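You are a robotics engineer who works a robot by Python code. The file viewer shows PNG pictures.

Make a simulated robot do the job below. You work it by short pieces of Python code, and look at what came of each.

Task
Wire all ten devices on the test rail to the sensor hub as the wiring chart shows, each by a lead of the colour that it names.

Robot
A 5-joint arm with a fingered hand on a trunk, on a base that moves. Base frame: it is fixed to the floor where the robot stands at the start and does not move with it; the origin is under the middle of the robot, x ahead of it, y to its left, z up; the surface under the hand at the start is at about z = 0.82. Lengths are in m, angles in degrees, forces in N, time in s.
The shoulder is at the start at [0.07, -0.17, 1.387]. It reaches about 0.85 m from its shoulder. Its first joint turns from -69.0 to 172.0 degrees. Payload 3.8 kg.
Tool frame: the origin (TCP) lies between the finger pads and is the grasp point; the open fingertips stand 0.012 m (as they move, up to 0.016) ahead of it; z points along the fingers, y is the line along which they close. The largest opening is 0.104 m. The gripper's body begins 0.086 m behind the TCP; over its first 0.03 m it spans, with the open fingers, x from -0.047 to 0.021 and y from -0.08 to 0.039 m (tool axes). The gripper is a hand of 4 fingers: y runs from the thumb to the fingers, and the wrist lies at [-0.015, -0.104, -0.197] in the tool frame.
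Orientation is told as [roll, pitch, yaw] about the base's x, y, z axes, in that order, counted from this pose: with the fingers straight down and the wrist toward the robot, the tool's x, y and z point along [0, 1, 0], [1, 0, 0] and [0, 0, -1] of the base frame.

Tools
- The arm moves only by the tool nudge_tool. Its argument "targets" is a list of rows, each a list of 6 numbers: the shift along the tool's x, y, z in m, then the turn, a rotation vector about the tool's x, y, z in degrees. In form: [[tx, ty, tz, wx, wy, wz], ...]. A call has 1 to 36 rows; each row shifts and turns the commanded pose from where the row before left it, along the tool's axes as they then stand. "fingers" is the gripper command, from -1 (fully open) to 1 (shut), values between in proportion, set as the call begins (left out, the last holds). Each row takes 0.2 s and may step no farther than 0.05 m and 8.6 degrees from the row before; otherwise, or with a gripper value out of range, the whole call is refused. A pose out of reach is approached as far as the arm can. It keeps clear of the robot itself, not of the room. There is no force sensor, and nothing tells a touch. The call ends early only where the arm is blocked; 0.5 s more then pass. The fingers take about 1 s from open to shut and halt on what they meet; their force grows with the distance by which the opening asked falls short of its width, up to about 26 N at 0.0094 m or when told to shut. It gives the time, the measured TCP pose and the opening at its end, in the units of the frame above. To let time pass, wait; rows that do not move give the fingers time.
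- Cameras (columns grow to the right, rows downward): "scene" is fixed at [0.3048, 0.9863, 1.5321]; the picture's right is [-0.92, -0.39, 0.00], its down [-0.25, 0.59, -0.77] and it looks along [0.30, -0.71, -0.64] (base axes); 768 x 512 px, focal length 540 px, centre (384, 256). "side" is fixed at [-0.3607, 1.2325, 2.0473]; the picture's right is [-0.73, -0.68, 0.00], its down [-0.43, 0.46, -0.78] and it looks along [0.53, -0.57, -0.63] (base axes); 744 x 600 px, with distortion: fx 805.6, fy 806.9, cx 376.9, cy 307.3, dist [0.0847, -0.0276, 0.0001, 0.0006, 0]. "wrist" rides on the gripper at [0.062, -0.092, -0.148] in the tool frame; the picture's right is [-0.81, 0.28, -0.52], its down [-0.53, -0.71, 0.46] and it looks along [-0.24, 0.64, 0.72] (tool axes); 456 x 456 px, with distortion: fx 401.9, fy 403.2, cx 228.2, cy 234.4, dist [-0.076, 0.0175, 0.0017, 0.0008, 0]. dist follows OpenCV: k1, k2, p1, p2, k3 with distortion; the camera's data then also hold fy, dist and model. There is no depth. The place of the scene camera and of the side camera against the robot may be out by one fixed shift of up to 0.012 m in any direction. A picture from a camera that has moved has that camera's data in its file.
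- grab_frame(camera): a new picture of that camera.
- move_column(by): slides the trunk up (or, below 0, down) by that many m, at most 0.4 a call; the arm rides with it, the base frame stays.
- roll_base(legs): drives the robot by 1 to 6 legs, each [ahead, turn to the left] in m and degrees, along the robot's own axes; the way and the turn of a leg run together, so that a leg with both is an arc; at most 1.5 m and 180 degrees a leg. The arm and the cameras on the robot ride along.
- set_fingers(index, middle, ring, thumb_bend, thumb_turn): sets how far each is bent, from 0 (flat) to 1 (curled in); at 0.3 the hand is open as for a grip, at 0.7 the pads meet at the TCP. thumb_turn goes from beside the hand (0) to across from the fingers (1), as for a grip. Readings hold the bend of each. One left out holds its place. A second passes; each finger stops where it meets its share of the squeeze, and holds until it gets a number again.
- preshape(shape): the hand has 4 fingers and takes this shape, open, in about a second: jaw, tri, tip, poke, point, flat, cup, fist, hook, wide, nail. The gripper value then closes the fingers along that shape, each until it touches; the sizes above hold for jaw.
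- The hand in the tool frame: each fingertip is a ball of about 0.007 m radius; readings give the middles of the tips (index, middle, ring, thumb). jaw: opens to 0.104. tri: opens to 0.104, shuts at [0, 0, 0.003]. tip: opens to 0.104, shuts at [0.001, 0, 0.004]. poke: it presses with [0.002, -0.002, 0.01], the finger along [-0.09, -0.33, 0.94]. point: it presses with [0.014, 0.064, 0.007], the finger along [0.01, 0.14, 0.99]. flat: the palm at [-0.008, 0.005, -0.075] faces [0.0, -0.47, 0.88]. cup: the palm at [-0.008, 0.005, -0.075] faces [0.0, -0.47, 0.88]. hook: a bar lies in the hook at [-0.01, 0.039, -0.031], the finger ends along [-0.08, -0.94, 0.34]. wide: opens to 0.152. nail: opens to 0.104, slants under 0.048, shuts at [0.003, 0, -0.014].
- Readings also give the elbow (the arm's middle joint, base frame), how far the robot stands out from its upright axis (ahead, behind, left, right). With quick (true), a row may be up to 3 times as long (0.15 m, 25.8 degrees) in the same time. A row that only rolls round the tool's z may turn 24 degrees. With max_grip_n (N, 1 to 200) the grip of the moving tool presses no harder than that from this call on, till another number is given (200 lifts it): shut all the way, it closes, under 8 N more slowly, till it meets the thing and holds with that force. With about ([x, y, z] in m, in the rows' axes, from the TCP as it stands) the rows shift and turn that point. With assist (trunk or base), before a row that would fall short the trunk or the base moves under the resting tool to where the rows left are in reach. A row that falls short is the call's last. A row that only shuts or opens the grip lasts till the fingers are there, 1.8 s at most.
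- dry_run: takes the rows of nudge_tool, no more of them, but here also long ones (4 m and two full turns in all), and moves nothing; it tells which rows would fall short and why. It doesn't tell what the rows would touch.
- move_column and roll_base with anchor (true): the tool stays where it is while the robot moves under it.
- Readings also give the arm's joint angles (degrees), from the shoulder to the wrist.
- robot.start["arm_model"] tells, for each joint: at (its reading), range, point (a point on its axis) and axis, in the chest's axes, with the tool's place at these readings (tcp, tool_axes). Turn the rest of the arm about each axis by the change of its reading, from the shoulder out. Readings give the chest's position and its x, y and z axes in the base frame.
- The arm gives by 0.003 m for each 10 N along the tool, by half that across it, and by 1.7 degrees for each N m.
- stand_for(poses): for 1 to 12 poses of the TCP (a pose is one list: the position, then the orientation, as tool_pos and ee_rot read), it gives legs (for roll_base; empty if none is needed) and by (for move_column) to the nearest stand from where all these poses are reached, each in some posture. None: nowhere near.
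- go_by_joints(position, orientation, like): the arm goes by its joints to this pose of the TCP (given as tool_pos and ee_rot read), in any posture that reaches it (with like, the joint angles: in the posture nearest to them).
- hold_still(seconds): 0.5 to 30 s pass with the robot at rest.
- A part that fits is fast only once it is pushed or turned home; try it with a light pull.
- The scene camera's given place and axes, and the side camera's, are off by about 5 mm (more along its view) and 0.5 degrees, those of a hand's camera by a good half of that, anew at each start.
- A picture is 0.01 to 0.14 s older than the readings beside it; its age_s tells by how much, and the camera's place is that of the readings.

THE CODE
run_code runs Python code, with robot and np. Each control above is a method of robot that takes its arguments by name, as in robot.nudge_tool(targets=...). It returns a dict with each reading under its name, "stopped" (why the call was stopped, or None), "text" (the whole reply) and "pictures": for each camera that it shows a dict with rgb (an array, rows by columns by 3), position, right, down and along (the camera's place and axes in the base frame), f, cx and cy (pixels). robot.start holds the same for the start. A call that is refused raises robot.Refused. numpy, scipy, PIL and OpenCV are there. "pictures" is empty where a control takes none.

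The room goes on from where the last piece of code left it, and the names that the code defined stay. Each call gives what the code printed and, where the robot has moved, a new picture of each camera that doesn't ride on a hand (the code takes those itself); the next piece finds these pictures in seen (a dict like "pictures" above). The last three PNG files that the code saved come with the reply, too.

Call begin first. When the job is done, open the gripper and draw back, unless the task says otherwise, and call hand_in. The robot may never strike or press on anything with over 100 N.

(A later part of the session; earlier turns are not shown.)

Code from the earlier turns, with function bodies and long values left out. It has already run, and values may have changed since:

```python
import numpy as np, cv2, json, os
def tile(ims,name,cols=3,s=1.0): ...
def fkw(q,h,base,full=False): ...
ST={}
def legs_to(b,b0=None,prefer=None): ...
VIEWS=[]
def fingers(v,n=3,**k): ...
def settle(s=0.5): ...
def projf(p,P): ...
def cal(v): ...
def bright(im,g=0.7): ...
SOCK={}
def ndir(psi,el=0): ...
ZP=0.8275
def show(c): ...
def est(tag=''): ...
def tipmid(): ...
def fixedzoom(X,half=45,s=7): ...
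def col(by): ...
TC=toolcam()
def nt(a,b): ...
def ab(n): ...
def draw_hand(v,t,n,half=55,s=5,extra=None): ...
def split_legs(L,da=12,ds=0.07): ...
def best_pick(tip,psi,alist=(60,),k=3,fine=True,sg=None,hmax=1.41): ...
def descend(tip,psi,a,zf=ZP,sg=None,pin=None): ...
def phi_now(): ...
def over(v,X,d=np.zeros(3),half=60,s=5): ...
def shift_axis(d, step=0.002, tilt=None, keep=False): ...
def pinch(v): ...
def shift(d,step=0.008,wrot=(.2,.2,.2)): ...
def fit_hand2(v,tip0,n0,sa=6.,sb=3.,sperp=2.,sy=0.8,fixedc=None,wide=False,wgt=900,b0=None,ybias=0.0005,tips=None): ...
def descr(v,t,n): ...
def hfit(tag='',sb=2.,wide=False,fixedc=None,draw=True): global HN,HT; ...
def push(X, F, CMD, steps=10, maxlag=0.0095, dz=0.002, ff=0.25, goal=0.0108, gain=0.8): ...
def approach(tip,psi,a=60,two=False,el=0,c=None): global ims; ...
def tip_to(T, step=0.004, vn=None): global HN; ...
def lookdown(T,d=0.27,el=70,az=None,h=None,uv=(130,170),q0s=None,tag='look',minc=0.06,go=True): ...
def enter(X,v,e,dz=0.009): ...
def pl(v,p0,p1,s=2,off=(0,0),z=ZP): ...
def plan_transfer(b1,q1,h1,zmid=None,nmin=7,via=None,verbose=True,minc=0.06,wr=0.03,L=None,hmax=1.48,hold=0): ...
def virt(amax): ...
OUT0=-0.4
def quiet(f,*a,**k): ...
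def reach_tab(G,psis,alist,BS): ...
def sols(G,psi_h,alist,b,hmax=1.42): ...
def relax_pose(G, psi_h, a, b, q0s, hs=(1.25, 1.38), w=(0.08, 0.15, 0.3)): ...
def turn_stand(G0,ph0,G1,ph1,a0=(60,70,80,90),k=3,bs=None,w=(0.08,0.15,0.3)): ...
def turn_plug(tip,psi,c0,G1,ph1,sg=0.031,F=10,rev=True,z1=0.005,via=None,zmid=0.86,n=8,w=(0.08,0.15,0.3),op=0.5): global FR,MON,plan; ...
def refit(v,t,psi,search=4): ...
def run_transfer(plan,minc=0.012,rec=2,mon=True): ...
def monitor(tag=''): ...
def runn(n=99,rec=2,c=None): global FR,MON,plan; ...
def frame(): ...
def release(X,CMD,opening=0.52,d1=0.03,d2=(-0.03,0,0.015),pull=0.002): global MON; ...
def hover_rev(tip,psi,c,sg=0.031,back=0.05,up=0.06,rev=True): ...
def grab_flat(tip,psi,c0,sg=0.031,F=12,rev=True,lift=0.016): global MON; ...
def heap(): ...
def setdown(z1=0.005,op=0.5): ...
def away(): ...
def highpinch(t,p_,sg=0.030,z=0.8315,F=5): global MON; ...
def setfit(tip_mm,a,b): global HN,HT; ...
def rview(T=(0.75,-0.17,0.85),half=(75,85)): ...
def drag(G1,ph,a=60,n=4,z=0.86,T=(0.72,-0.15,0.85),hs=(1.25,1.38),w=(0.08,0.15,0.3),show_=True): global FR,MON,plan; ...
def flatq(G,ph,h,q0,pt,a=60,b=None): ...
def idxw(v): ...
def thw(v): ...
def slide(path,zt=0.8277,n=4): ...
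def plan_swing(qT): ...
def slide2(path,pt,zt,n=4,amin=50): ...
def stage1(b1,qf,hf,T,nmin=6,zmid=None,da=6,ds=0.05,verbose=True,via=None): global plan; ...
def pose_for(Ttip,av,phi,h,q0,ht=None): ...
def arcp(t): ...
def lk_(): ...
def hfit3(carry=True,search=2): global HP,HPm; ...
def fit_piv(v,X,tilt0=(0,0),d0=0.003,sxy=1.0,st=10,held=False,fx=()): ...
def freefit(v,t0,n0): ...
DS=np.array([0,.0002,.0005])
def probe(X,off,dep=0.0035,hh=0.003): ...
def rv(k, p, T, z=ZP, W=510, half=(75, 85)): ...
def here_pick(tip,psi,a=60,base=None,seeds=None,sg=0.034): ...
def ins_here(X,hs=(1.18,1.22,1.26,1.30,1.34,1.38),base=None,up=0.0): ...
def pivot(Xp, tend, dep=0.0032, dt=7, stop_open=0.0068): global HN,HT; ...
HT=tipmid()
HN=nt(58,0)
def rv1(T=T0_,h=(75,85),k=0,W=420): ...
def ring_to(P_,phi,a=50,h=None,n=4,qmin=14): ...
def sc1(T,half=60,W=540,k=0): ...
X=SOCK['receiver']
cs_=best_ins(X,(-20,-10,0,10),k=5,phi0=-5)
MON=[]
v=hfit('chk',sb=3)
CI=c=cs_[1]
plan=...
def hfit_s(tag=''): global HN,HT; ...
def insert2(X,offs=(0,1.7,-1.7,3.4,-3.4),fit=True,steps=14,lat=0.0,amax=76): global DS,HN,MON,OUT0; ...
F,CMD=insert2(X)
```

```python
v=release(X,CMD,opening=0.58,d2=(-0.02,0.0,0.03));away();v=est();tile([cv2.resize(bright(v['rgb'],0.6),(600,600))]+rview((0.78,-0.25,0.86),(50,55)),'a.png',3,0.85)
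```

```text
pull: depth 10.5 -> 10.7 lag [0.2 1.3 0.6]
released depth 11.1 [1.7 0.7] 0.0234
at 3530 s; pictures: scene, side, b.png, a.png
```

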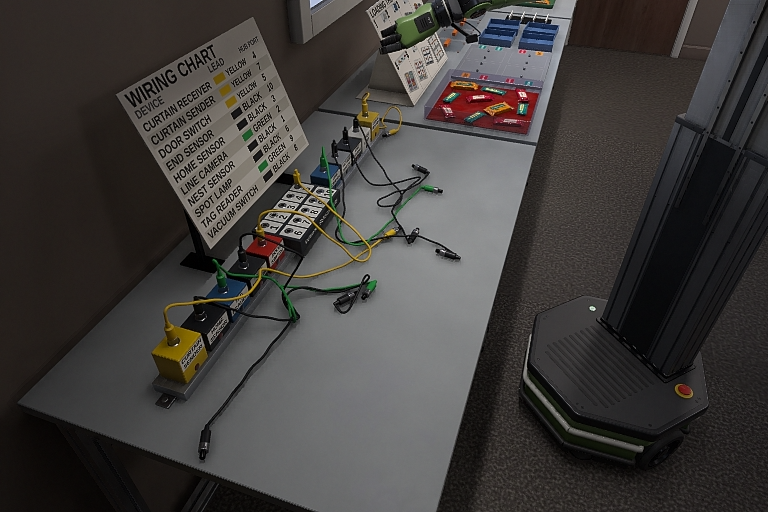

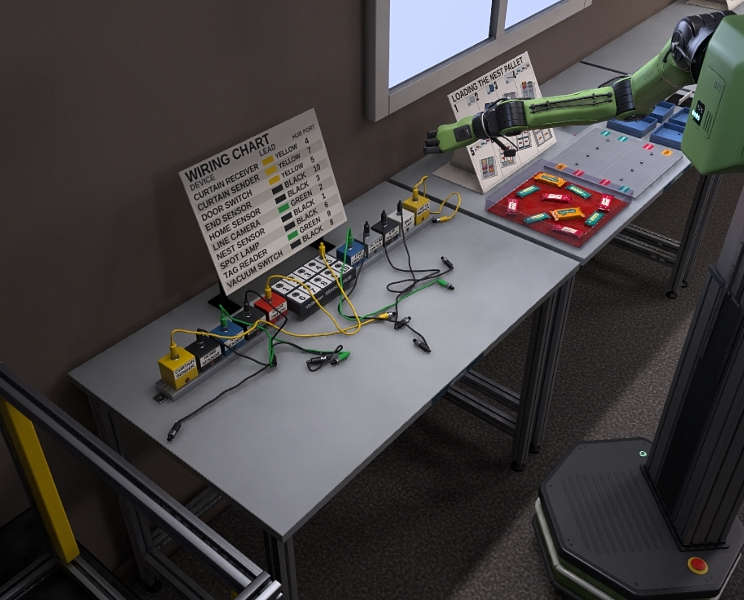

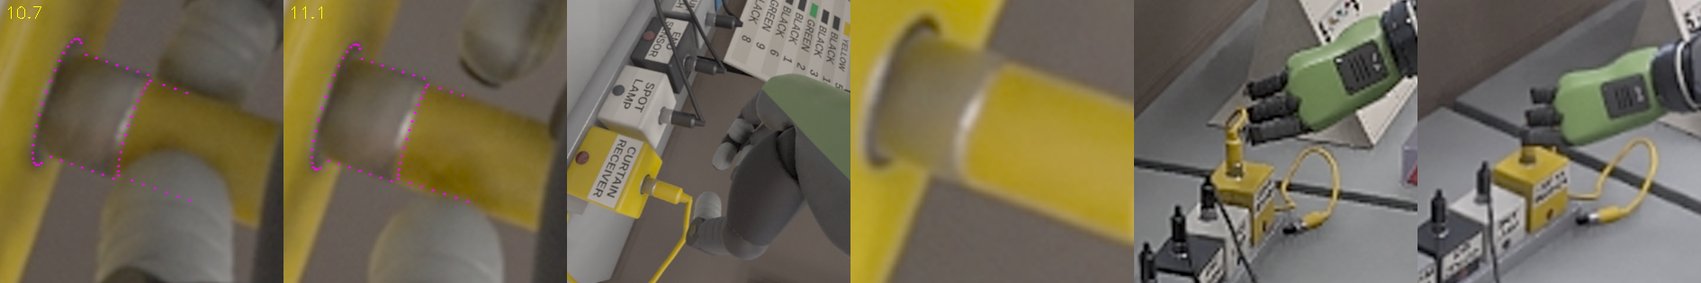

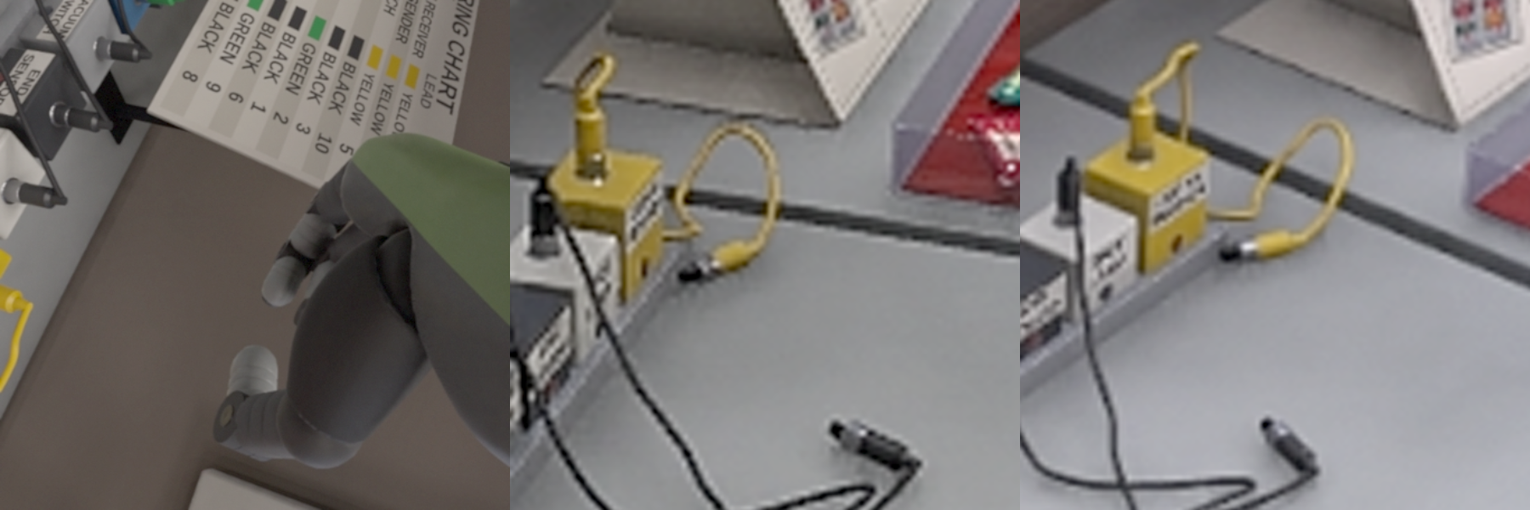

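```python
def rvp(p1,p2,p3,p4,T,half):
    a_,b_,a2,b2=rv(0,p1,T,half=half),rv(0,p2,T,half=half),rv(1,p3,T,half=half),rv(1,p4,T,half=half);print(a_,b_,a2,b2)
    return (a_+a2)/2,np.degrees(np.arctan2(*(a_+a2-b_-b2)[1::-1]))%360
t_,p_=rvp((681,274),(752,252),(1221,254),(1292,241),(0.78,-0.25,0.86),(50,55));print(t_,p_)
cs_=best_pick(t_,p_,k=4)
ims=[];v=lookdown(t_-0.02*ndir(p_),0.22,70,uv=(140,180))
im=cv2.resize(bright(v['rgb'],0.6),(912,912),interpolation=cv2.INTER_CUBIC);G=t_-0.034*ndir(p_);w_=ndir(p_-90)
for s_ in np.arange(-0.05,0.051,0.01):
    u=projf(v,G+s_*w_)[0]*2+0.5;cv2.circle(im,(int(u[0]),int(u[1])),3,(255,0,255),-1)
tile([im],'b.png',1,0.9)
```

```text
[ 0.8375 -0.2733  0.8275] [ 0.8115 -0.3119  0.8275] [ 0.8348 -0.2697  0.8275] [ 0.813  -0.3102  0.8275]
[ 0.8361 -0.2715  0.8275] 58.90644179707069
{'tot': np.float64(0.835), 'score': np.float64(0.925), 'base': array([ 0.003, -0.348, 39.595]), 'h': np.float64(1.289), 'q': array([ 34.94 ,  25.924,  40.832, -36.493,  73.568]), 'sl': np.float64(0.828), 'a': np.int64(60)}
{'tot': np.float64(0.805), 'score': np.float64(0.876), 'base': array([ 0.08, -0.25, 60.  ]), 'h': np.float64(1.405), 'q': array([ -8.308,  44.119,  45.398, -16.486, 116.326]), 'sl': np.float64(0.587), 'a': np.int64(60)}
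{'tot': np.float64(0.802), 'score': np.float64(0.882), 'base': array([ 0.068, -0.272, 29.595]), 'h': np.float64(1.343), 'q': array([ 25.435,  20.082,  49.412, -32.961,  69.248]), 'sl': np.float64(0.605), 'a': np.int64(60)}
{'tot': np.float64(0.799), 'score': np.float64(0.89), 'base': array([ 0.  , -0.35, 40.  ]), 'h': np.float64(1.29), 'q': array([ 35.922,  26.149,  38.665, -35.353,  73.433]), 'sl': np.float64(0.854), 'a': np.int64(60)}
look cost 2.24 [  9.  36.  59. -61.  51.] 1.44
at 3536 s; pictures: scene, side, b.png
```

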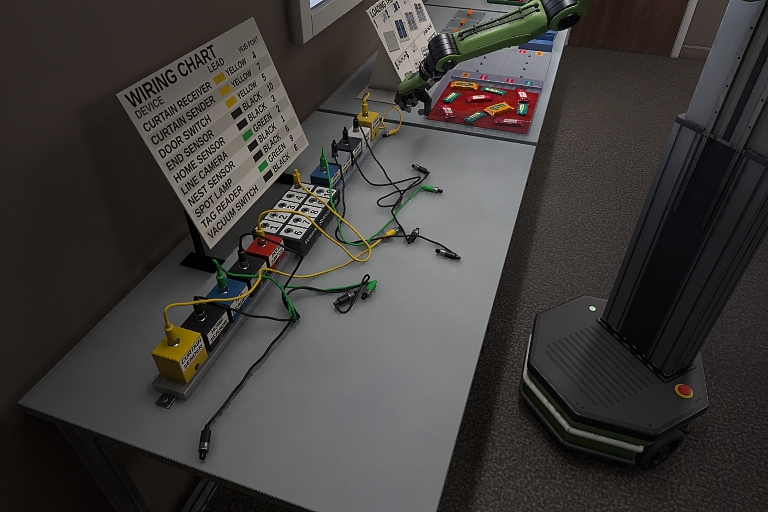

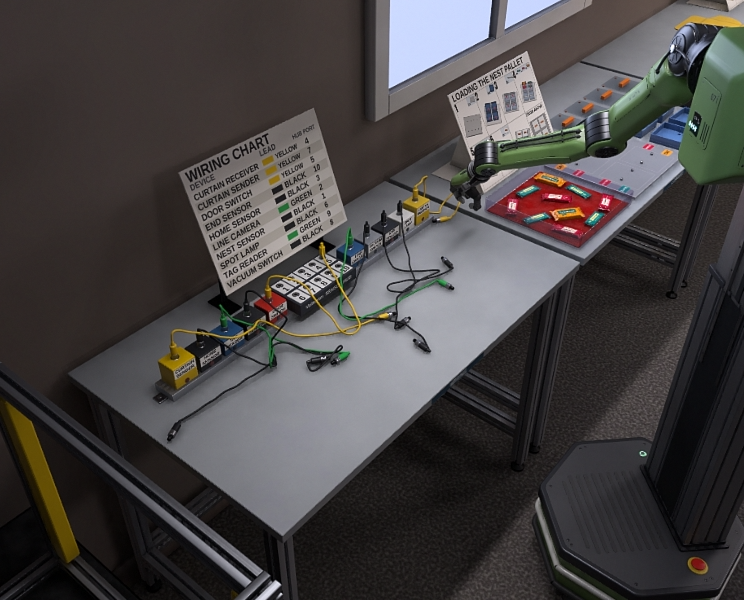

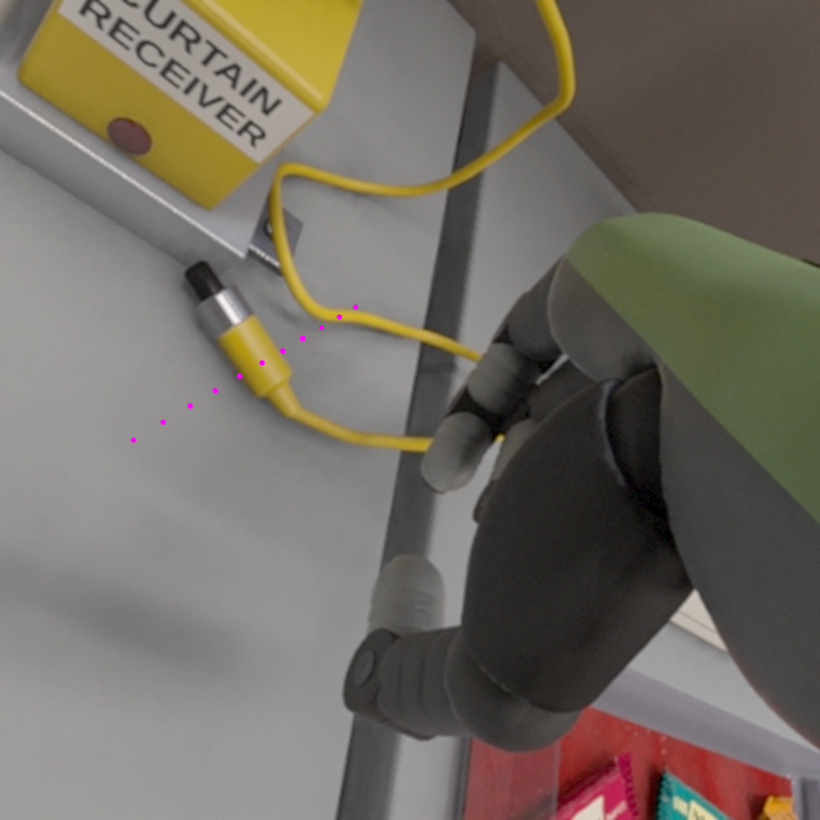

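```python
t_,p_=pl(v,(195,265),(275,385),1.8);print(t_,p_);col(0.04)
c=[c for c in best_pick(t_,p_,k=0) if np.linalg.norm(c['base'][:2]-ST['base'][:2])<0.01][0];show(c)
tip,psi,el=approach(t_,p_,60,c=c)
```

```text
[ 0.8347 -0.2691  0.8275] 62.32659699985308
{'tot': np.float64(0.193), 'score': np.float64(0.433), 'base': array([  0.068,  -0.273, 109.595]), 'h': np.float64(1.267), 'q': array([161.334, 135.338,  51.227, -54.634, -23.426]), 'sl': np.float64(-1.773), 'a': np.int64(60)}
Traceback (most recent call last):
  File "code389", line 3, in <module>
    tip,psi,el=approach(t_,p_,60,c=c)
               ~~~~~~~~^^^^^^^^^^^^^^
  File "code71", line 11, in approach
    v,tip,psi=hover(tip,psi,a,c,back=0.03);vs.append(v)
              ~~~~~^^^^^^^^^^^^^^^^^^^^^^^
  File "code72", line 12, in hover
    r=goto(q,hh,0.012)
  File "code11", line 5, in goto
    assert pathclear(ST['q'],q,hh,ST['base'])>minc,'no clear path'
           ^^^^^^^^^^^^^^^^^^^^^^^^^^^^^^^^^^^^^^^
AssertionError: no clear path
at 3546 s; pictures: scene, side
```

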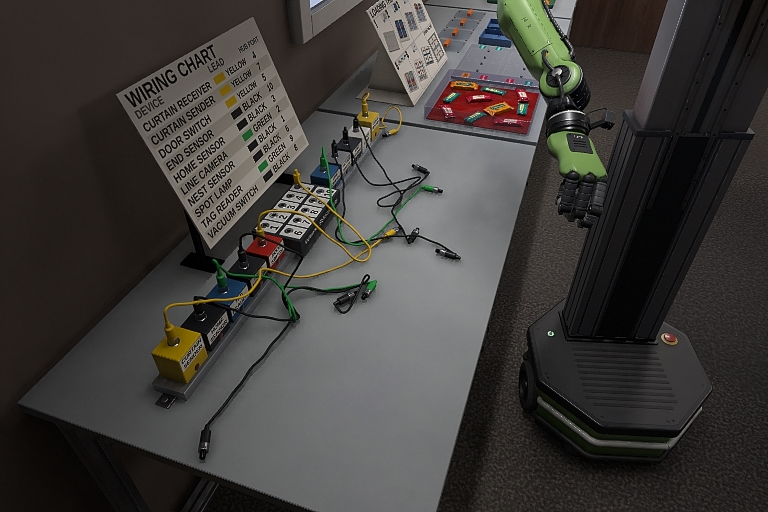

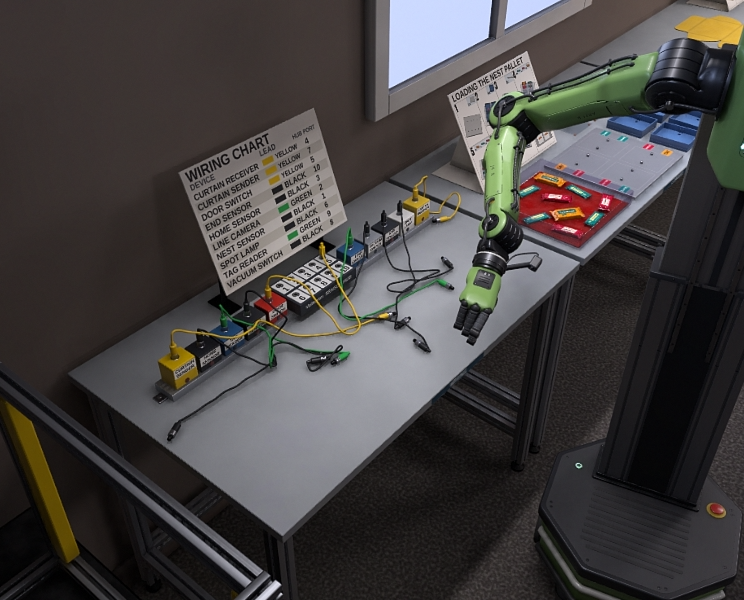

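```python
cs_=[c for c in best_pick(t_,p_,k=0) if c['q'][0]<60]
for c in cs_[:5]: show(c)
c=cs_[0];tip,psi,el=approach(t_,p_,60,c=c)
```

```text
{'tot': np.float64(0.833), 'score': np.float64(1.0), 'base': array([ 0.08, -0.45, 90.  ]), 'h': np.float64(1.383), 'q': array([-28.824,  51.562,  49.508, -26.036, 151.98 ]), 'sl': np.float64(1.073), 'a': np.int64(60)}
{'tot': np.float64(0.818), 'score': np.float64(1.0), 'base': array([ 0.08, -0.4 , 80.  ]), 'h': np.float64(1.37), 'q': array([-26.828,  52.765,  58.205, -28.962, 144.177]), 'sl': np.float64(1.004), 'a': np.int64(60)}
{'tot': np.float64(0.793), 'score': np.float64(1.0), 'base': array([ 0.08, -0.45, 80.  ]), 'h': np.float64(1.382), 'q': array([-14.964,  48.382,  52.434, -30.749, 134.03 ]), 'sl': np.float64(1.384), 'a': np.int64(60)}
{'tot': np.float64(0.79), 'score': np.float64(1.0), 'base': array([ 0.035, -0.178, 69.488]), 'h': np.float64(1.325), 'q': array([-35.695,  59.948,  43.005,  -1.372, 147.092]), 'sl': np.float64(-1.663), 'a': np.int64(60)}
{'tot': np.float64(0.787), 'score': np.float64(1.0), 'base': array([ 0.04, -0.2 , 70.  ]), 'h': np.float64(1.334), 'q': array([-34.684,  59.075,  45.738,  -4.98 , 146.215]), 'sl': np.float64(-1.223), 'a': np.int64(60)}
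plug [ 0.8349 -0.2681  0.8275] 62.80711765310448 0.22719980101246184
at 3556 s; pictures: scene, side, a.png
```

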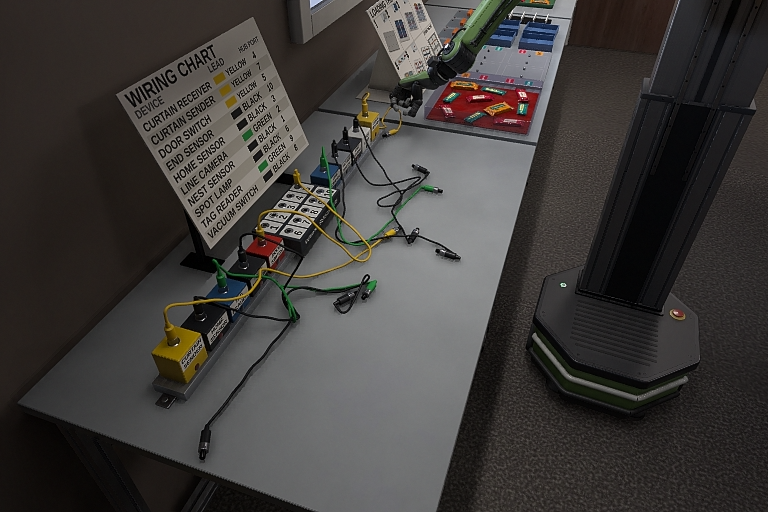

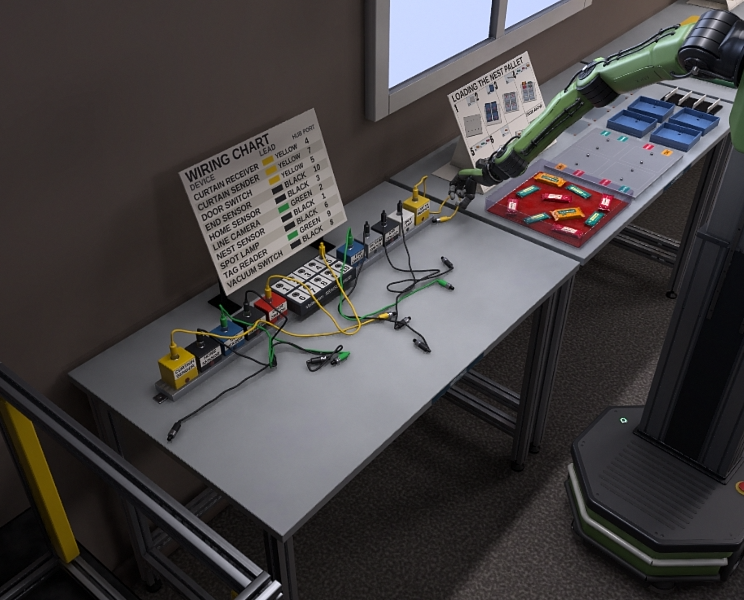

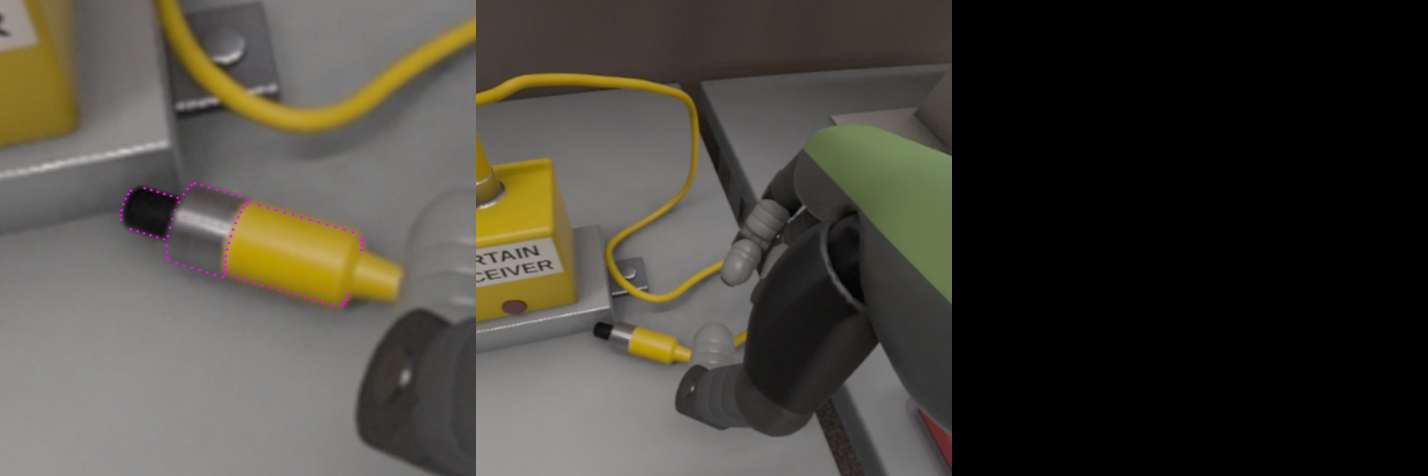

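```python
MON=[];v=descend(tip,psi,60,zf=0.8285,sg=0.034);col(-0.002);fingers(1.0,7,max_grip_n=5);settle();print(ST['r']['opening']);col(0.003);shift(-0.012*ndir(psi),0.003);fingers(1.0,2,max_grip_n=15);col(0.025);settle()
setfit([33,-2,3],60,0);HT0,HN0=HT.copy(),HN.copy();v=hfit('held',sb=5,wide=True);tile(MON,'a.png',3)
for ph in (80,90,100): en=relax_pose(np.r_[0.55,-0.22,0.8285],ph,60,ST['base'],[ST['q']]);print(np.round(en['q']),round(en['h'],3),np.round(en['er']),round(en['ep'],4))
for ph in (80,100,120): here_pick([0.55,-0.185,ZP],ph,60,[0.12,0.25,20],[np.array([-45,63,63,29,105.])])
```

```text
pre err [-0.0842 -0.293  -0.6377] [-0.3969 -0.1265  0.0037]
down [ 0.3631 -0.5442  0.7953] [[0.002, 0.0181, -0.0139], [-0.0093, -0.0039, -0.0469], [-0.025, -0.0068, -0.0561], [0.0021, -0.0189, -0.015]]
0.0124
held open 0.0088 tip [31.3 -0.7  4.6] ab [57.7  1.5] grip s 34.5 out 1.1 side -0.1 s 0.204
[-56.  65. 120. -68. 166.] 1.292 [ 8.  5. -0.] 0.0001
[-43.  45.  96. -39. 139.] 1.398 [16.  4. -0.] 0.0
[-40.  41.  85. -25. 126.] 1.43 [15.  2.  0.] 0.0
[-45.  64.  60.  33. 105.] 1.319 er [ 0.  0. -0.] ep 0.0000 margin 21
[-51.  76.  56.  51. 102.] 1.25 er [-0.  0. -0.] ep 0.0000 margin 15
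[-55.  87.  50.  70.  97.] 1.182 er [ 0.   0.1 -0. ] ep 0.0000 margin 11
at 3568 s; pictures: scene, side, a.png
```

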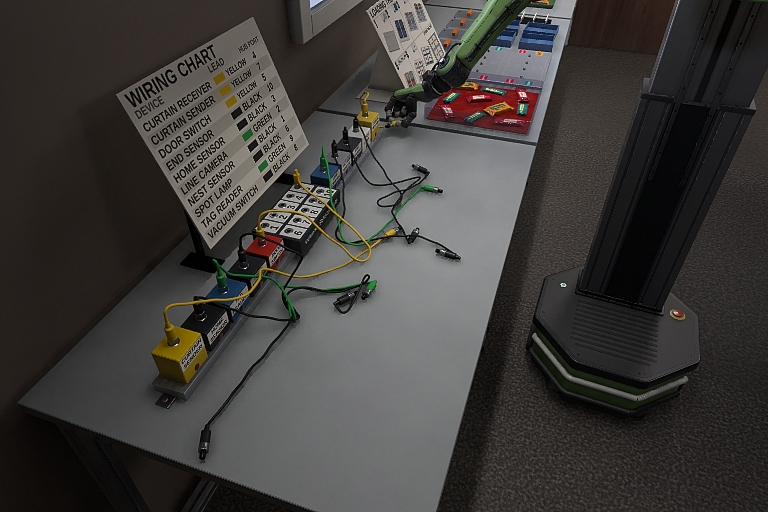

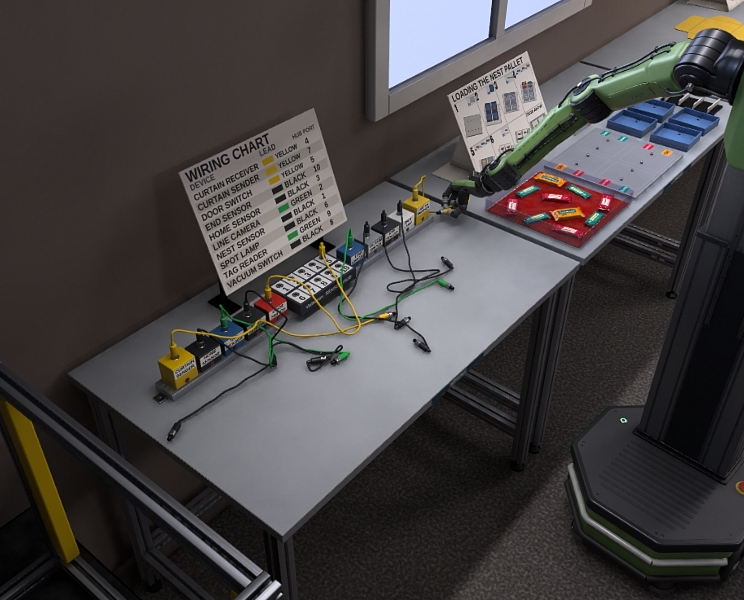

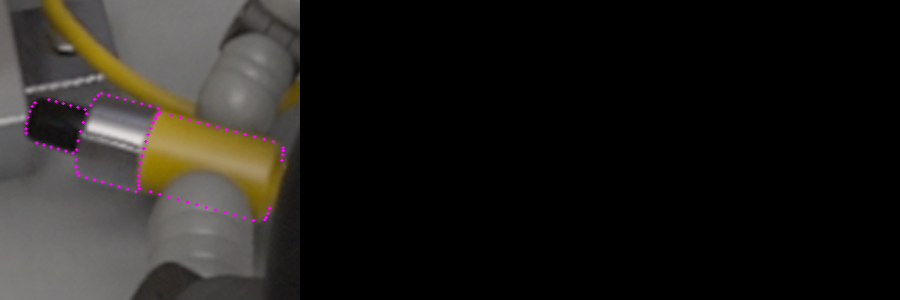

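```python
fingers(1.0,3,max_grip_n=20);X=SOCK[4];print(ST['base'])
keep=HT.copy(),HN.copy();m_=tipmid();HN=nt(61,1);HT=m_+0.0345*HN
for b in ([0.08,0.15,40],[0.08,0.2,35],[0.08,0.2,25],[0.08,0.25,30]):
    print(b);o=ins_here(X,(1.26,1.32),b)
HT,HN=keep
```

```text
[ 0.0812 -0.4516 90.3209]
[0.08, 0.15, 40]
h 1.26 [ 17.  35.  79. -37. -36.] phi -29 res 0.0 cond [0.45 0.11] arm clear 0.112
h 1.32 [ 17.  32.  68. -24. -39.] phi -26 res 0.0 cond [0.51 0.1 ] arm clear 0.118
[0.08, 0.2, 35]
h 1.26 [ 19.  33.  77. -37. -39.] phi -33 res 0.0 cond [0.45 0.1 ] arm clear 0.109
h 1.32 [ 19.  30.  66. -24. -41.] phi -30 res 0.0 cond [0.52 0.09] arm clear 0.119
[0.08, 0.2, 25]
h 1.26 [ 29.  18.  70. -35. -55.] phi -32 res 0.0 cond [0.47 0.09] arm clear 0.102
h 1.32 [ 29.  17.  58. -23. -56.] phi -31 res 0.0 cond [0.57 0.08] arm clear 0.119
[0.08, 0.25, 30]
h 1.26 [ 21.  30.  75. -36. -42.] phi -36 res 0.0 cond [0.46 0.1 ] arm clear 0.108
h 1.32 [ 21.  28.  64. -24. -44.] phi -34 res 0.0 cond [0.53 0.09] arm clear 0.118
at 3569 s; pictures: scene, side
```

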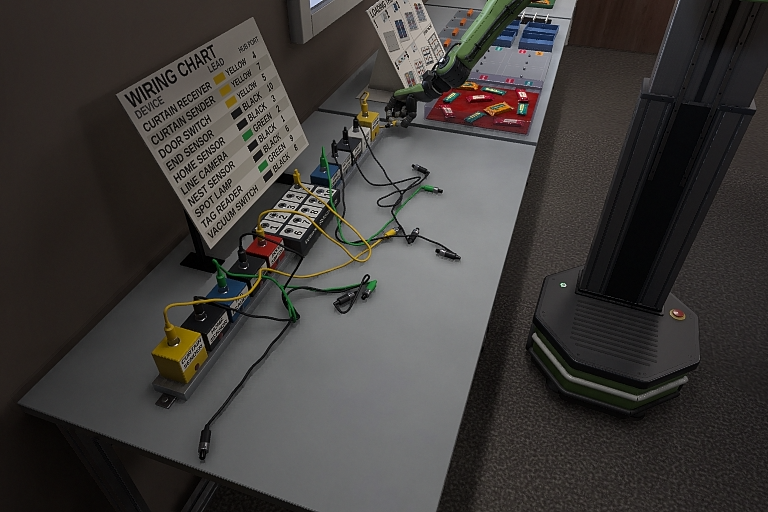

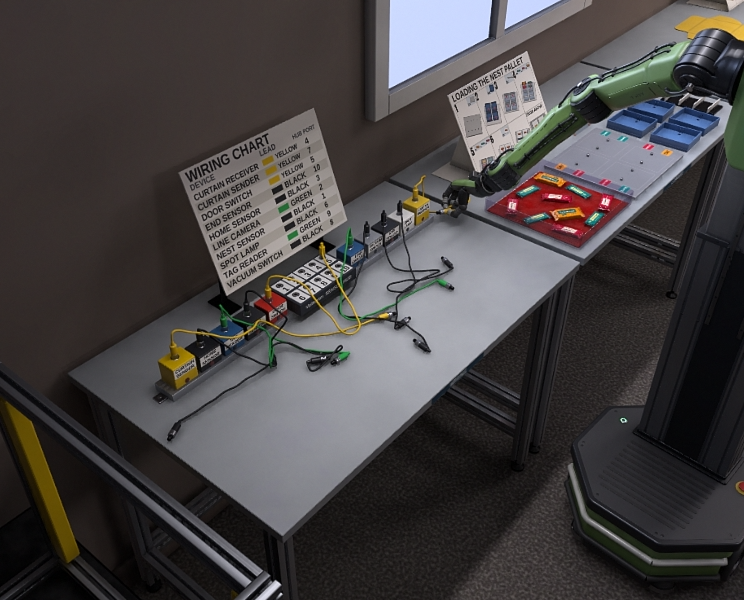

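```python
keep=HT.copy(),HN.copy();m_=tipmid();HN=nt(61,1);HT=m_+0.0345*HN;CI=ins_here(X,(1.26,),[0.078,0.2,35])[0];HT,HN=keep
shift([-0.04,0,0.02],0.008,wrot=(.05,.05,.05));col(0.05);shift([-0.04,0.02,0.05],0.008,wrot=(.05,.05,.05));settle();monitor('a');print(ST['q'],ST['h'],pinch(est()))
stage1(CI['base'],CI['q'],CI['h'],(0.72,0.13,1.0),da=7,ds=0.06,via=[0.70,0.12,1.0])
```

```text
h 1.26 [ 19.  33.  77. -37. -39.] phi -33 res 0.0 cond [0.45 0.1 ] arm clear 0.110
[a a64 b3 o3.8] Traceback (most recent call last):
  File "code393", line 2, in <module>
    shift([-0.04,0,0.02],0.008,wrot=(.05,.05,.05));col(0.05);shift([-0.04,0.02,0.05],0.008,wrot=(.05,.05,.05));settle();monitor('a');print(ST['q'],ST['h'],pinch(est()))
                                                                                                                        ~~~~~~~^^^^^
  File "code166", line 20, in monitor
    if G_@o>0.003 or abs(G_@o)>0.007 or not 30<ab(HN)[0]<125 or not 0.02<d@HN<0.041: raise RuntimeError('slipping')
                                                                                     ^^^^^^^^^^^^^^^^^^^^^^^^^^^^^^
RuntimeError: slipping
at 3574 s; pictures: scene, side
```

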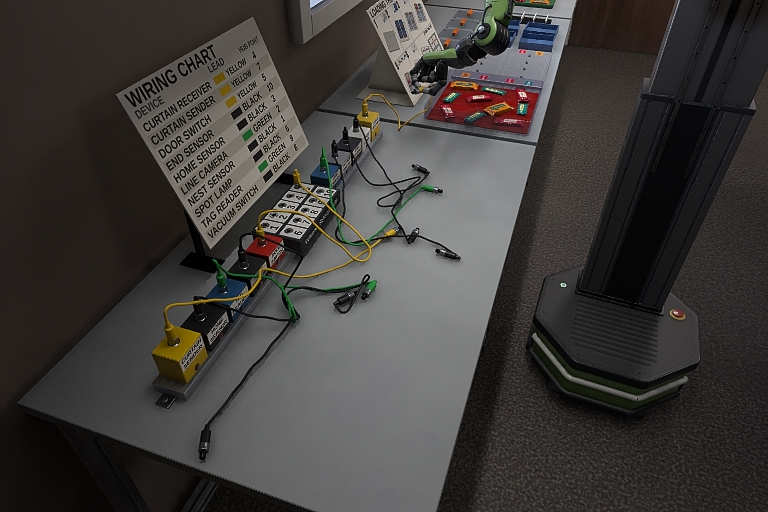

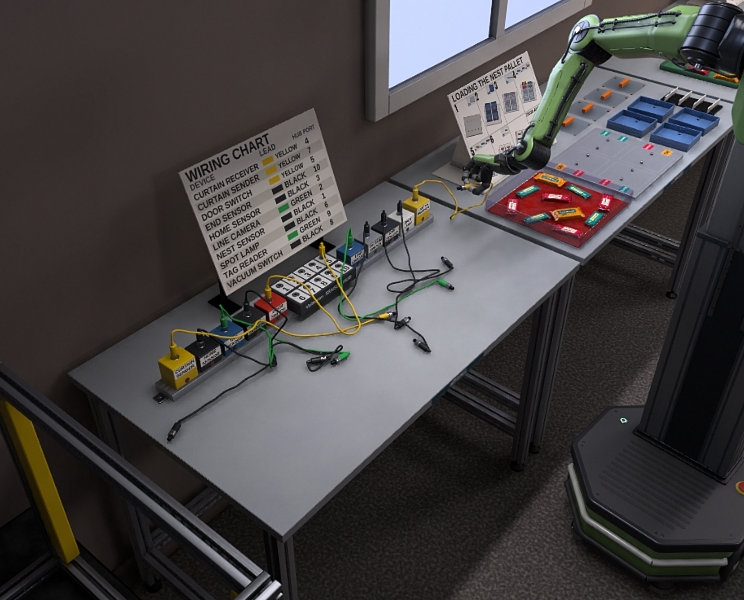

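```python
MON=[];v=hfit('chk',sb=4);v=hfit('chk',sb=4);print(ST['r']['fingertips'],ST['q'],ST['h'],pinch(v));freefit(v,HT,HN);MON.append(cv2.resize(bright(v['rgb'],0.6),(456,456)));tile(MON,'b.png',3)
```

```text
chk open 0.0082 tip [32.8  1.6  4.8] ab [64.2  3. ] grip s 34.2 out 4.8 side 0.4 s 0.242
chk open 0.0082 tip [32.8  1.8  5.1] ab [64.6  2.9] grip s 34.3 out 5.3 side 0.7 s 0.243
[[0.0039, 0.0111, -0.0134], [-0.0088, -0.0027, -0.0583], [-0.0245, -0.0048, -0.0648], [0.0043, -0.0124, -0.0154]] [-53.5  64.7  91.4 -62.  169.5] 1.4568 [ 0.7329 -0.2865  0.9743]
-6 0.2300 tip [33.3 -0.9  1. ] ab [61.2  4.4] grip s 32.9 out -0.5 side -2.7
-4 0.2347 tip [33.2  0.   2.3] ab [62.6  3.9] grip s 33.5 out 1.5 side -1.6
-2 0.2394 tip [33.   0.9  3.6] ab [63.7  3.3] grip s 33.9 out 3.4 side -0.4
0 0.2428 tip [32.8  1.7  5. ] ab [64.8  2.6] grip s 34.3 out 5.3 side 0.8
2 0.2449 tip [32.6  2.5  6.3] ab [65.8  2. ] grip s 34.6 out 7.2 side 1.9
4 0.2456 tip [32.4  3.4  7.7] ab [66.8  1.4] grip s 34.8 out 9.2 side 3.1
at 3574 s; pictures: b.png
```

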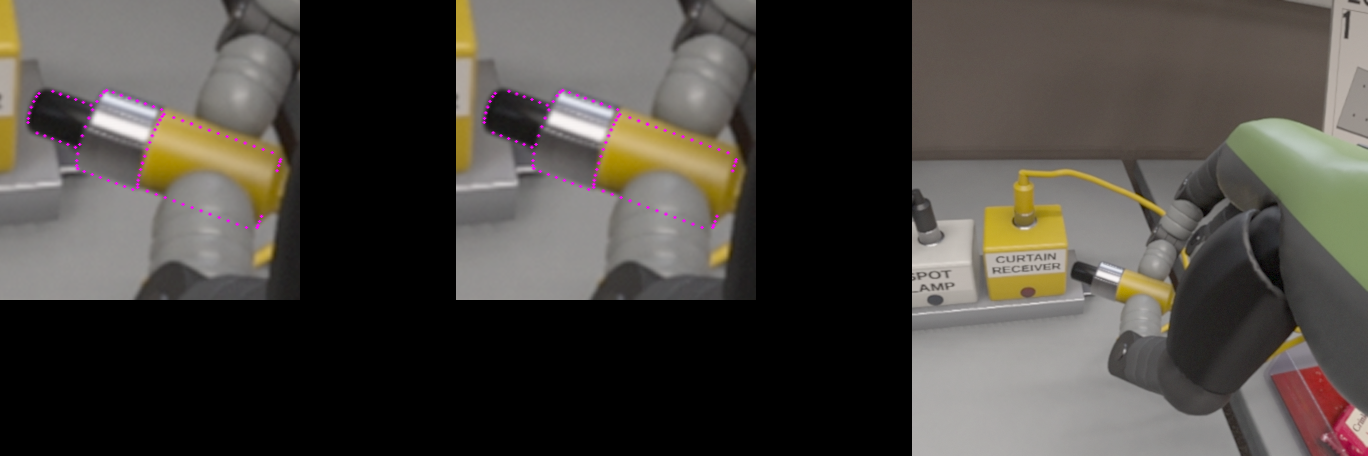

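```python
i0=max(i for i,w in enumerate(VIEWS) if w.get('tag')=='held') if 'tag' in VIEWS[-1] else None;print(i0,len(VIEWS),[k for k in VIEWS[-1]])
A_=VIEWS[i0 if i0 else -4]['rgb'][200:380,140:320];B_=VIEWS[-1]['rgb'][200:380,140:320]
up=lambda a:cv2.resize(bright(a,0.6),(540,540),interpolation=cv2.INTER_CUBIC)
g=lambda a:cv2.cvtColor(up(a),cv2.COLOR_RGB2GRAY)
tile([up(A_),up(B_),np.dstack([g(A_),g(B_),g(B_)])],'b.png',3);print(cal(VIEWS[i0 if i0 else -4])['tips'])
```

```text
1176 1180 ['position', 'right', 'down', 'along', 'f', 'cx', 'cy', 'fy', 'dist', 'model', 'age_s', 'rgb', 'P', 'R', 'q', 'base', 'h', 'tips', 'tag']
[[ 0.0026  0.0105 -0.0142]
 [-0.0088 -0.0027 -0.0583]
 [-0.0245 -0.0048 -0.0648]
 [ 0.0027 -0.0135 -0.0153]]
at 3574 s; pictures: b.png
```

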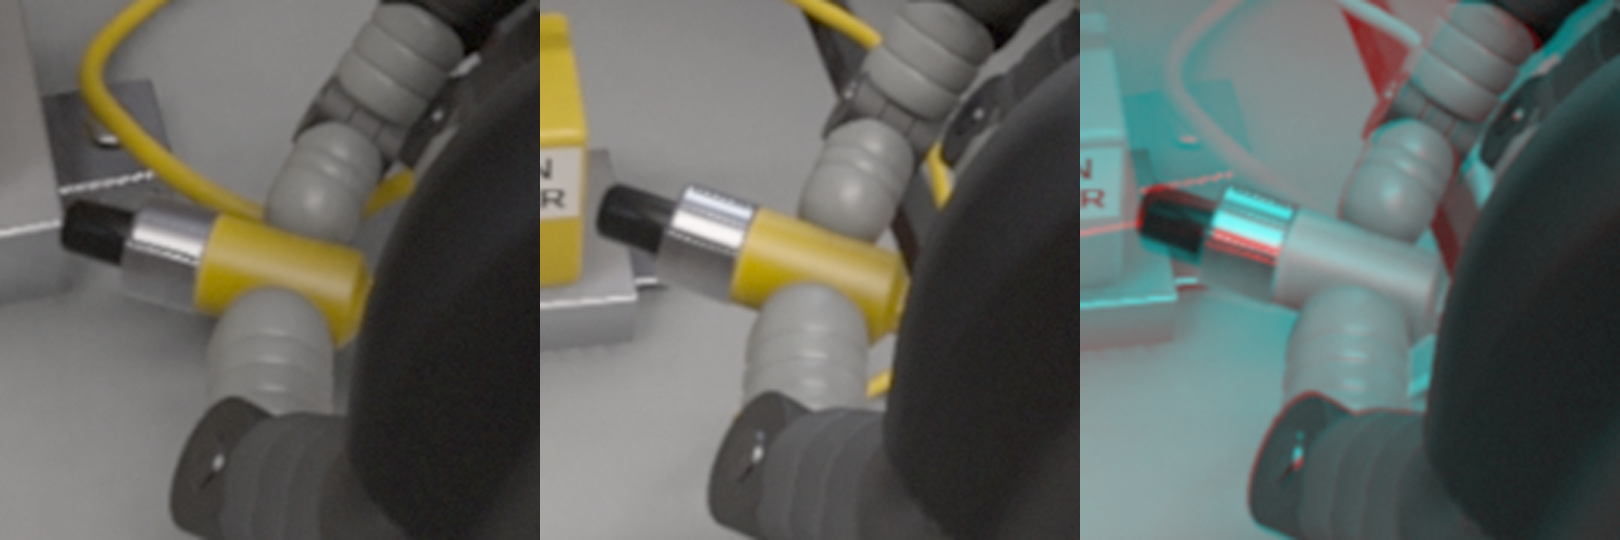

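```python
OUTP=0.0003
def hfit(tag='',sb=2.,wide=False,fixedc=None,draw=True):
    global HT,HN
    v=est(tag);t0=HT.copy()
    if OUTP is not None:
        m=tipmid();rayd=m-TC['position'];rayd/=np.linalg.norm(rayd);o=np.cross(HN,[0,1,0]);o/=np.linalg.norm(o);t0=t0+rayd*(OUTP-(t0-m)@o)/(rayd@o)
    t,n,s_=fit_hand2(v,t0,HN,sb=sb,b0=0.5*(ab(HN)[1]+ab(HN0)[1]),wide=wide,fixedc=fixedc,ybias=0.0002,sperp=1.1);HT,HN=t,n;v['s']=s_
    if draw: MON.append(draw_hand(v,t,n,60,2.5))
    print(tag,'open',ST['r']['opening'],descr(v,t,n),'s %.3f'%s_);return v
def monitor(tag=''):
    v=quiet(hfit,tag);m=tipmid();d=HT-m;G_=d-(d@HN)*HN;o=np.cross(HN,[0,1,0]);print('[%s a%.0f b%.0f o%.1f w%.1f]'%(tag,*ab(HN),1000*G_@o,ST['r']['opening']*1000),end=' ')
    if ST['r']['opening']<0.002: raise RuntimeError('lost')
    if abs(G_@o)>0.005 or not 30<ab(HN)[0]<AMAX or not 0.02<d@HN<0.041: raise RuntimeError('slipping')
AMAX=88;v=hfit('re');v=hfit('re')
stage1(CI['base'],CI['q'],CI['h'],(0.72,0.13,1.0),da=7,ds=0.06,via=[0.70,0.12,1.0])
```

```text
re open 0.0082 tip [33.   0.5  3.3] ab [63.1  3. ] grip s 33.8 out 2.7 side -0.6 s 0.236
re open 0.0082 tip [33.   0.5  3.2] ab [63.  3.] grip s 33.8 out 2.6 side -0.6 s 0.234
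mid [ -7.  47. 124. -65. -18.] 1.3 [-0.  3. -3.]
[0.06 0.  ] [-55.  64.  92. -65. 161.] h1.47 P [ 0.73 -0.25  0.97] swing [ 0.74 -0.23  0.96] n [ 0.4  0.9 -0.1] y [ 0.9 -0.3  0.2] c 0.095 0.121
[0.06 0.  ] [-56.  64.  93. -69. 153.] h1.47 P [ 0.73 -0.21  0.98] swing [ 0.73 -0.19  0.97] n [ 0.4  0.9 -0.3] y [ 0.9 -0.3  0.3] c 0.122 0.128
[0.06 0.  ] [-58.  64.  94. -72. 145.] h1.48 P [ 0.73 -0.18  0.98] swing [ 0.73 -0.15  0.98] n [ 0.4  0.8 -0.4] y [ 0.9 -0.2  0.4] c 0.129 0.133
[0.06 0.  ] [-59.  63.  95. -76. 137.] h1.48 P [ 0.73 -0.15  0.99] swing [ 0.73 -0.12  0.98] n [ 0.3  0.8 -0.5] y [ 0.9 -0.   0.4] c 0.135 0.136
[0.06 0.  ] [-61.  63.  95. -79. 129.] h1.48 P [ 0.72 -0.11  0.99] swing [ 0.73 -0.09  0.99] n [ 0.3  0.7 -0.7] y [0.9 0.1 0.4] c 0.139 0.139
[0.06 0.  ] [-62.  61.  95. -81. 120.] h1.48 P [ 0.72 -0.09  1.  ] swing [ 0.72 -0.06  0.99] n [ 0.3  0.6 -0.8] y [0.9 0.1 0.4] c 0.142 0.142
[0.06 0.  ] [-62.  59.  93. -83. 112.] h1.48 P [ 0.72 -0.06  1.  ] swing [ 0.72 -0.03  1.  ] n [ 0.3  0.4 -0.9] y [0.9 0.2 0.3] c 0.144 0.144
[0.06 0.  ] [-62.  57.  91. -84. 103.] h1.48 P [ 0.72 -0.03  1.  ] swing [0.72 0.   1.  ] n [ 0.2  0.3 -0.9] y [0.9 0.2 0.2] c 0.144 0.143
[0.06 0.  ] [-62.  55.  88. -84.  95.] h1.48 P [ 0.72 -0.01  1.  ] swing [0.72 0.03 1.  ] n [ 0.2  0.2 -1. ] y [1.  0.3 0.2] c 0.141 0.141
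[0.06 0.  ] [-62.  53.  84. -83.  86.] h1.48 P [0.71 0.01 1.  ] swing [0.72 0.05 1.  ] n [ 0.1  0.  -1. ] y [1.  0.3 0.1] c 0.139 0.137
[0.06 0.  ] [-62.  51.  81. -83.  77.] h1.47 P [0.71 0.03 1.  ] swing [0.71 0.07 1.  ] n [ 0.1 -0.2 -1. ] y [ 1.   0.3 -0. ] c 0.133 0.133
[ 0.  -6.9] [-56.  55.  85. -82.  68.] h1.48 P [0.71 0.05 1.  ] swing [ 0.69 -0.04  1.  ] n [-0.  -0.1 -1. ] y [ 0.9  0.3 -0.1] c 0.128 0.126
[ 0.  -6.9] [-50.  58.  89. -81.  58.] h1.48 P [0.71 0.06 1.  ] swing [ 0.69 -0.03  1.  ] n [-0.1 -0.1 -1. ] y [ 0.9  0.3 -0.2] c 0.126 0.124
[ 0.  -6.9] [-43.  59.  94. -79.  49.] h1.48 P [0.71 0.08 1.  ] swing [ 0.69 -0.01  1.  ] n [-0.2 -0.  -1. ] y [ 0.9  0.4 -0.2] c 0.124 0.126
[ 0.  -6.9] [-36.  59.  98. -77.  40.] h1.47 P [0.71 0.09 1.  ] swing [0.69 0.   1.  ] n [-0.2  0.  -1. ] y [ 0.9  0.5 -0.3] c 0.126 0.134
[ 0.  -6.9] [-29.  58. 103. -74.  30.] h1.45 P [0.71 0.1  1.  ] swing [0.7  0.02 1.  ] n [-0.3  0.1 -1. ] y [ 0.8  0.5 -0.2] c 0.128 0.138
[ 0.  -6.9] [-22.  55. 109. -71.  21.] h1.42 P [0.71 0.11 1.  ] swing [0.7  0.03 1.  ] n [-0.3  0.2 -0.9] y [ 0.8  0.6 -0.2] c 0.131 0.140
[ 0.  -6.9] [-15.  52. 115. -68.  11.] h1.38 P [0.72 0.12 1.  ] swing [0.7  0.04 1.  ] n [-0.2  0.2 -0.9] y [ 0.7  0.7 -0. ] c 0.136 0.144
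[ 0.  -6.9] [ -8.  47. 120. -65.   2.] h1.33 P [0.71 0.12 1.  ] swing [0.7  0.04 1.  ] n [-0.1  0.3 -0.9] y [0.7 0.7 0.1] c 0.140 0.149
[0 0] [ -8.  47. 122. -65.  -8.] h1.31 P [0.72 0.13 1.  ] swing [0.71 0.12 1.  ] n [-0.1  0.2 -1. ] y [0.6 0.8 0. ] c 0.144 0.144
[0 0] [ -7.  47. 124. -65. -18.] h1.30 P [0.72 0.13 1.  ] swing [0.72 0.13 1.  ] n [-0.1  0.  -1. ] y [ 0.5  0.9 -0.1] c 0.141 0.141
min clear 0.095
at 3574 s; pictures: none, as the robot has not moved
```

```python
runn(rec=0)
```

```text
[20 a62 b2 o1.4 w8.2] [19 a64 b4 o1.3 w7.7] [18 a65 b4 o1.6 w7.6] [17 a64 b3 o1.0 w7.6] [16 a65 b2 o1.1 w7.6] [15 a65 b1 o0.9 w7.6] [14 a65 b2 o0.6 w7.7] [13 a64 b2 o0.7 w7.7] [12 a63 b2 o0.7 w7.7] [11 a64 b1 o0.7 w7.7] [10 a65 b1 o0.6 w7.7] [9 a66 b2 o0.7 w7.7] [8 a66 b1 o0.6 w7.7] [7 a66 b1 o0.7 w7.8] [6 a67 b2 o1.3 w7.8] [5 a66 b1 o0.7 w7.8] [4 a66 b3 o1.1 w8.4] [3 a67 b2 o1.1 w8.4] [2 a67 b2 o1.1 w8.2] [1 a67 b3 o1.3 w8.2] [0 a67 b2 o1.3 w8.2] 
there open 0.0082 tip [33.9  0.2 -0.1] ab [67.4  2.4] grip s 34.1 out 1.4 side -0.6 s 0.245
   tip-X [-174.9  -10.    97.7] n [-0.15  0.07 -0.99] tilt 9.8 phi -33
at 3647 s; pictures: scene, side, b.png
```

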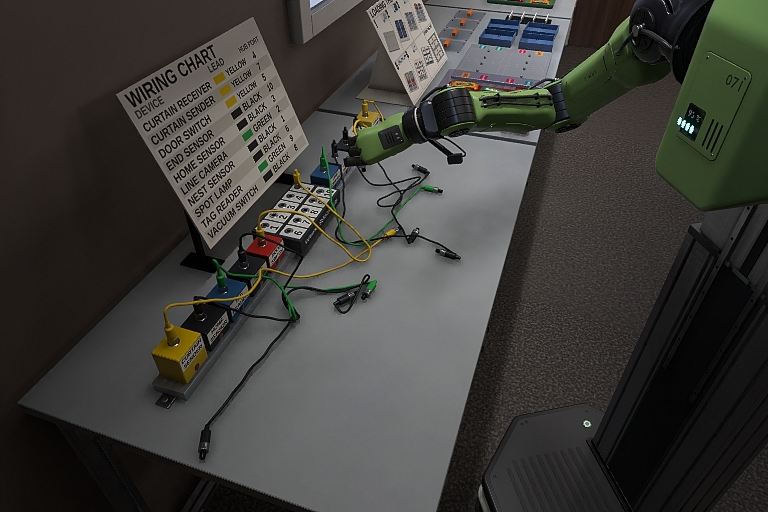

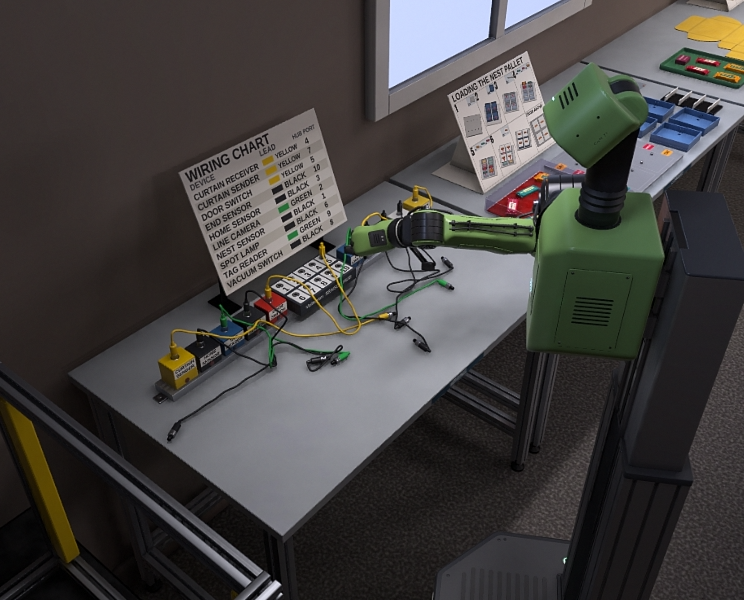

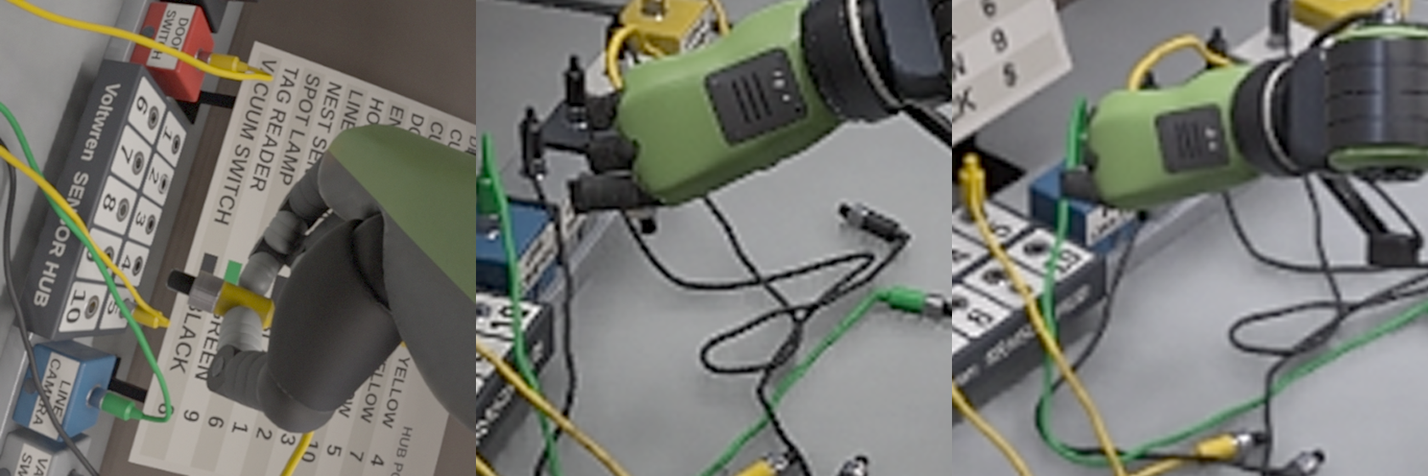

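```python
CI=ins_here(X,(1.245,))[0];plan=plan_transfer(ST['base'],CI['q'],CI['h']+0.05,zmid=0.97,nmin=5,verbose=False);print(min(p_['c'] for p_ in plan));runn(rec=0)
```

```text
h 1.25 [ 17.  34.  79. -33. -44.] phi -28 res 0.0 cond [0.44 0.1 ] arm clear 0.094
0.03649676966446919
[4 a67 b2 o1.3 w8.2] [3 a67 b2 o1.3 w8.2] [2 a67 b2 o1.3 w8.2] [1 a68 b2 o1.3 w8.2] [0 a67 b2 o1.3 w8.2] 
there open 0.0082 tip [33.9  0.   0.2] ab [67.1  1.9] grip s 34.3 out 1.4 side -0.4 s 0.261
   tip-X [ 0.2 -0.7 49.9] n [-0.   -0.01 -1.  ] tilt 0.5 phi -29
at 3654 s; pictures: scene, side, b.png
```

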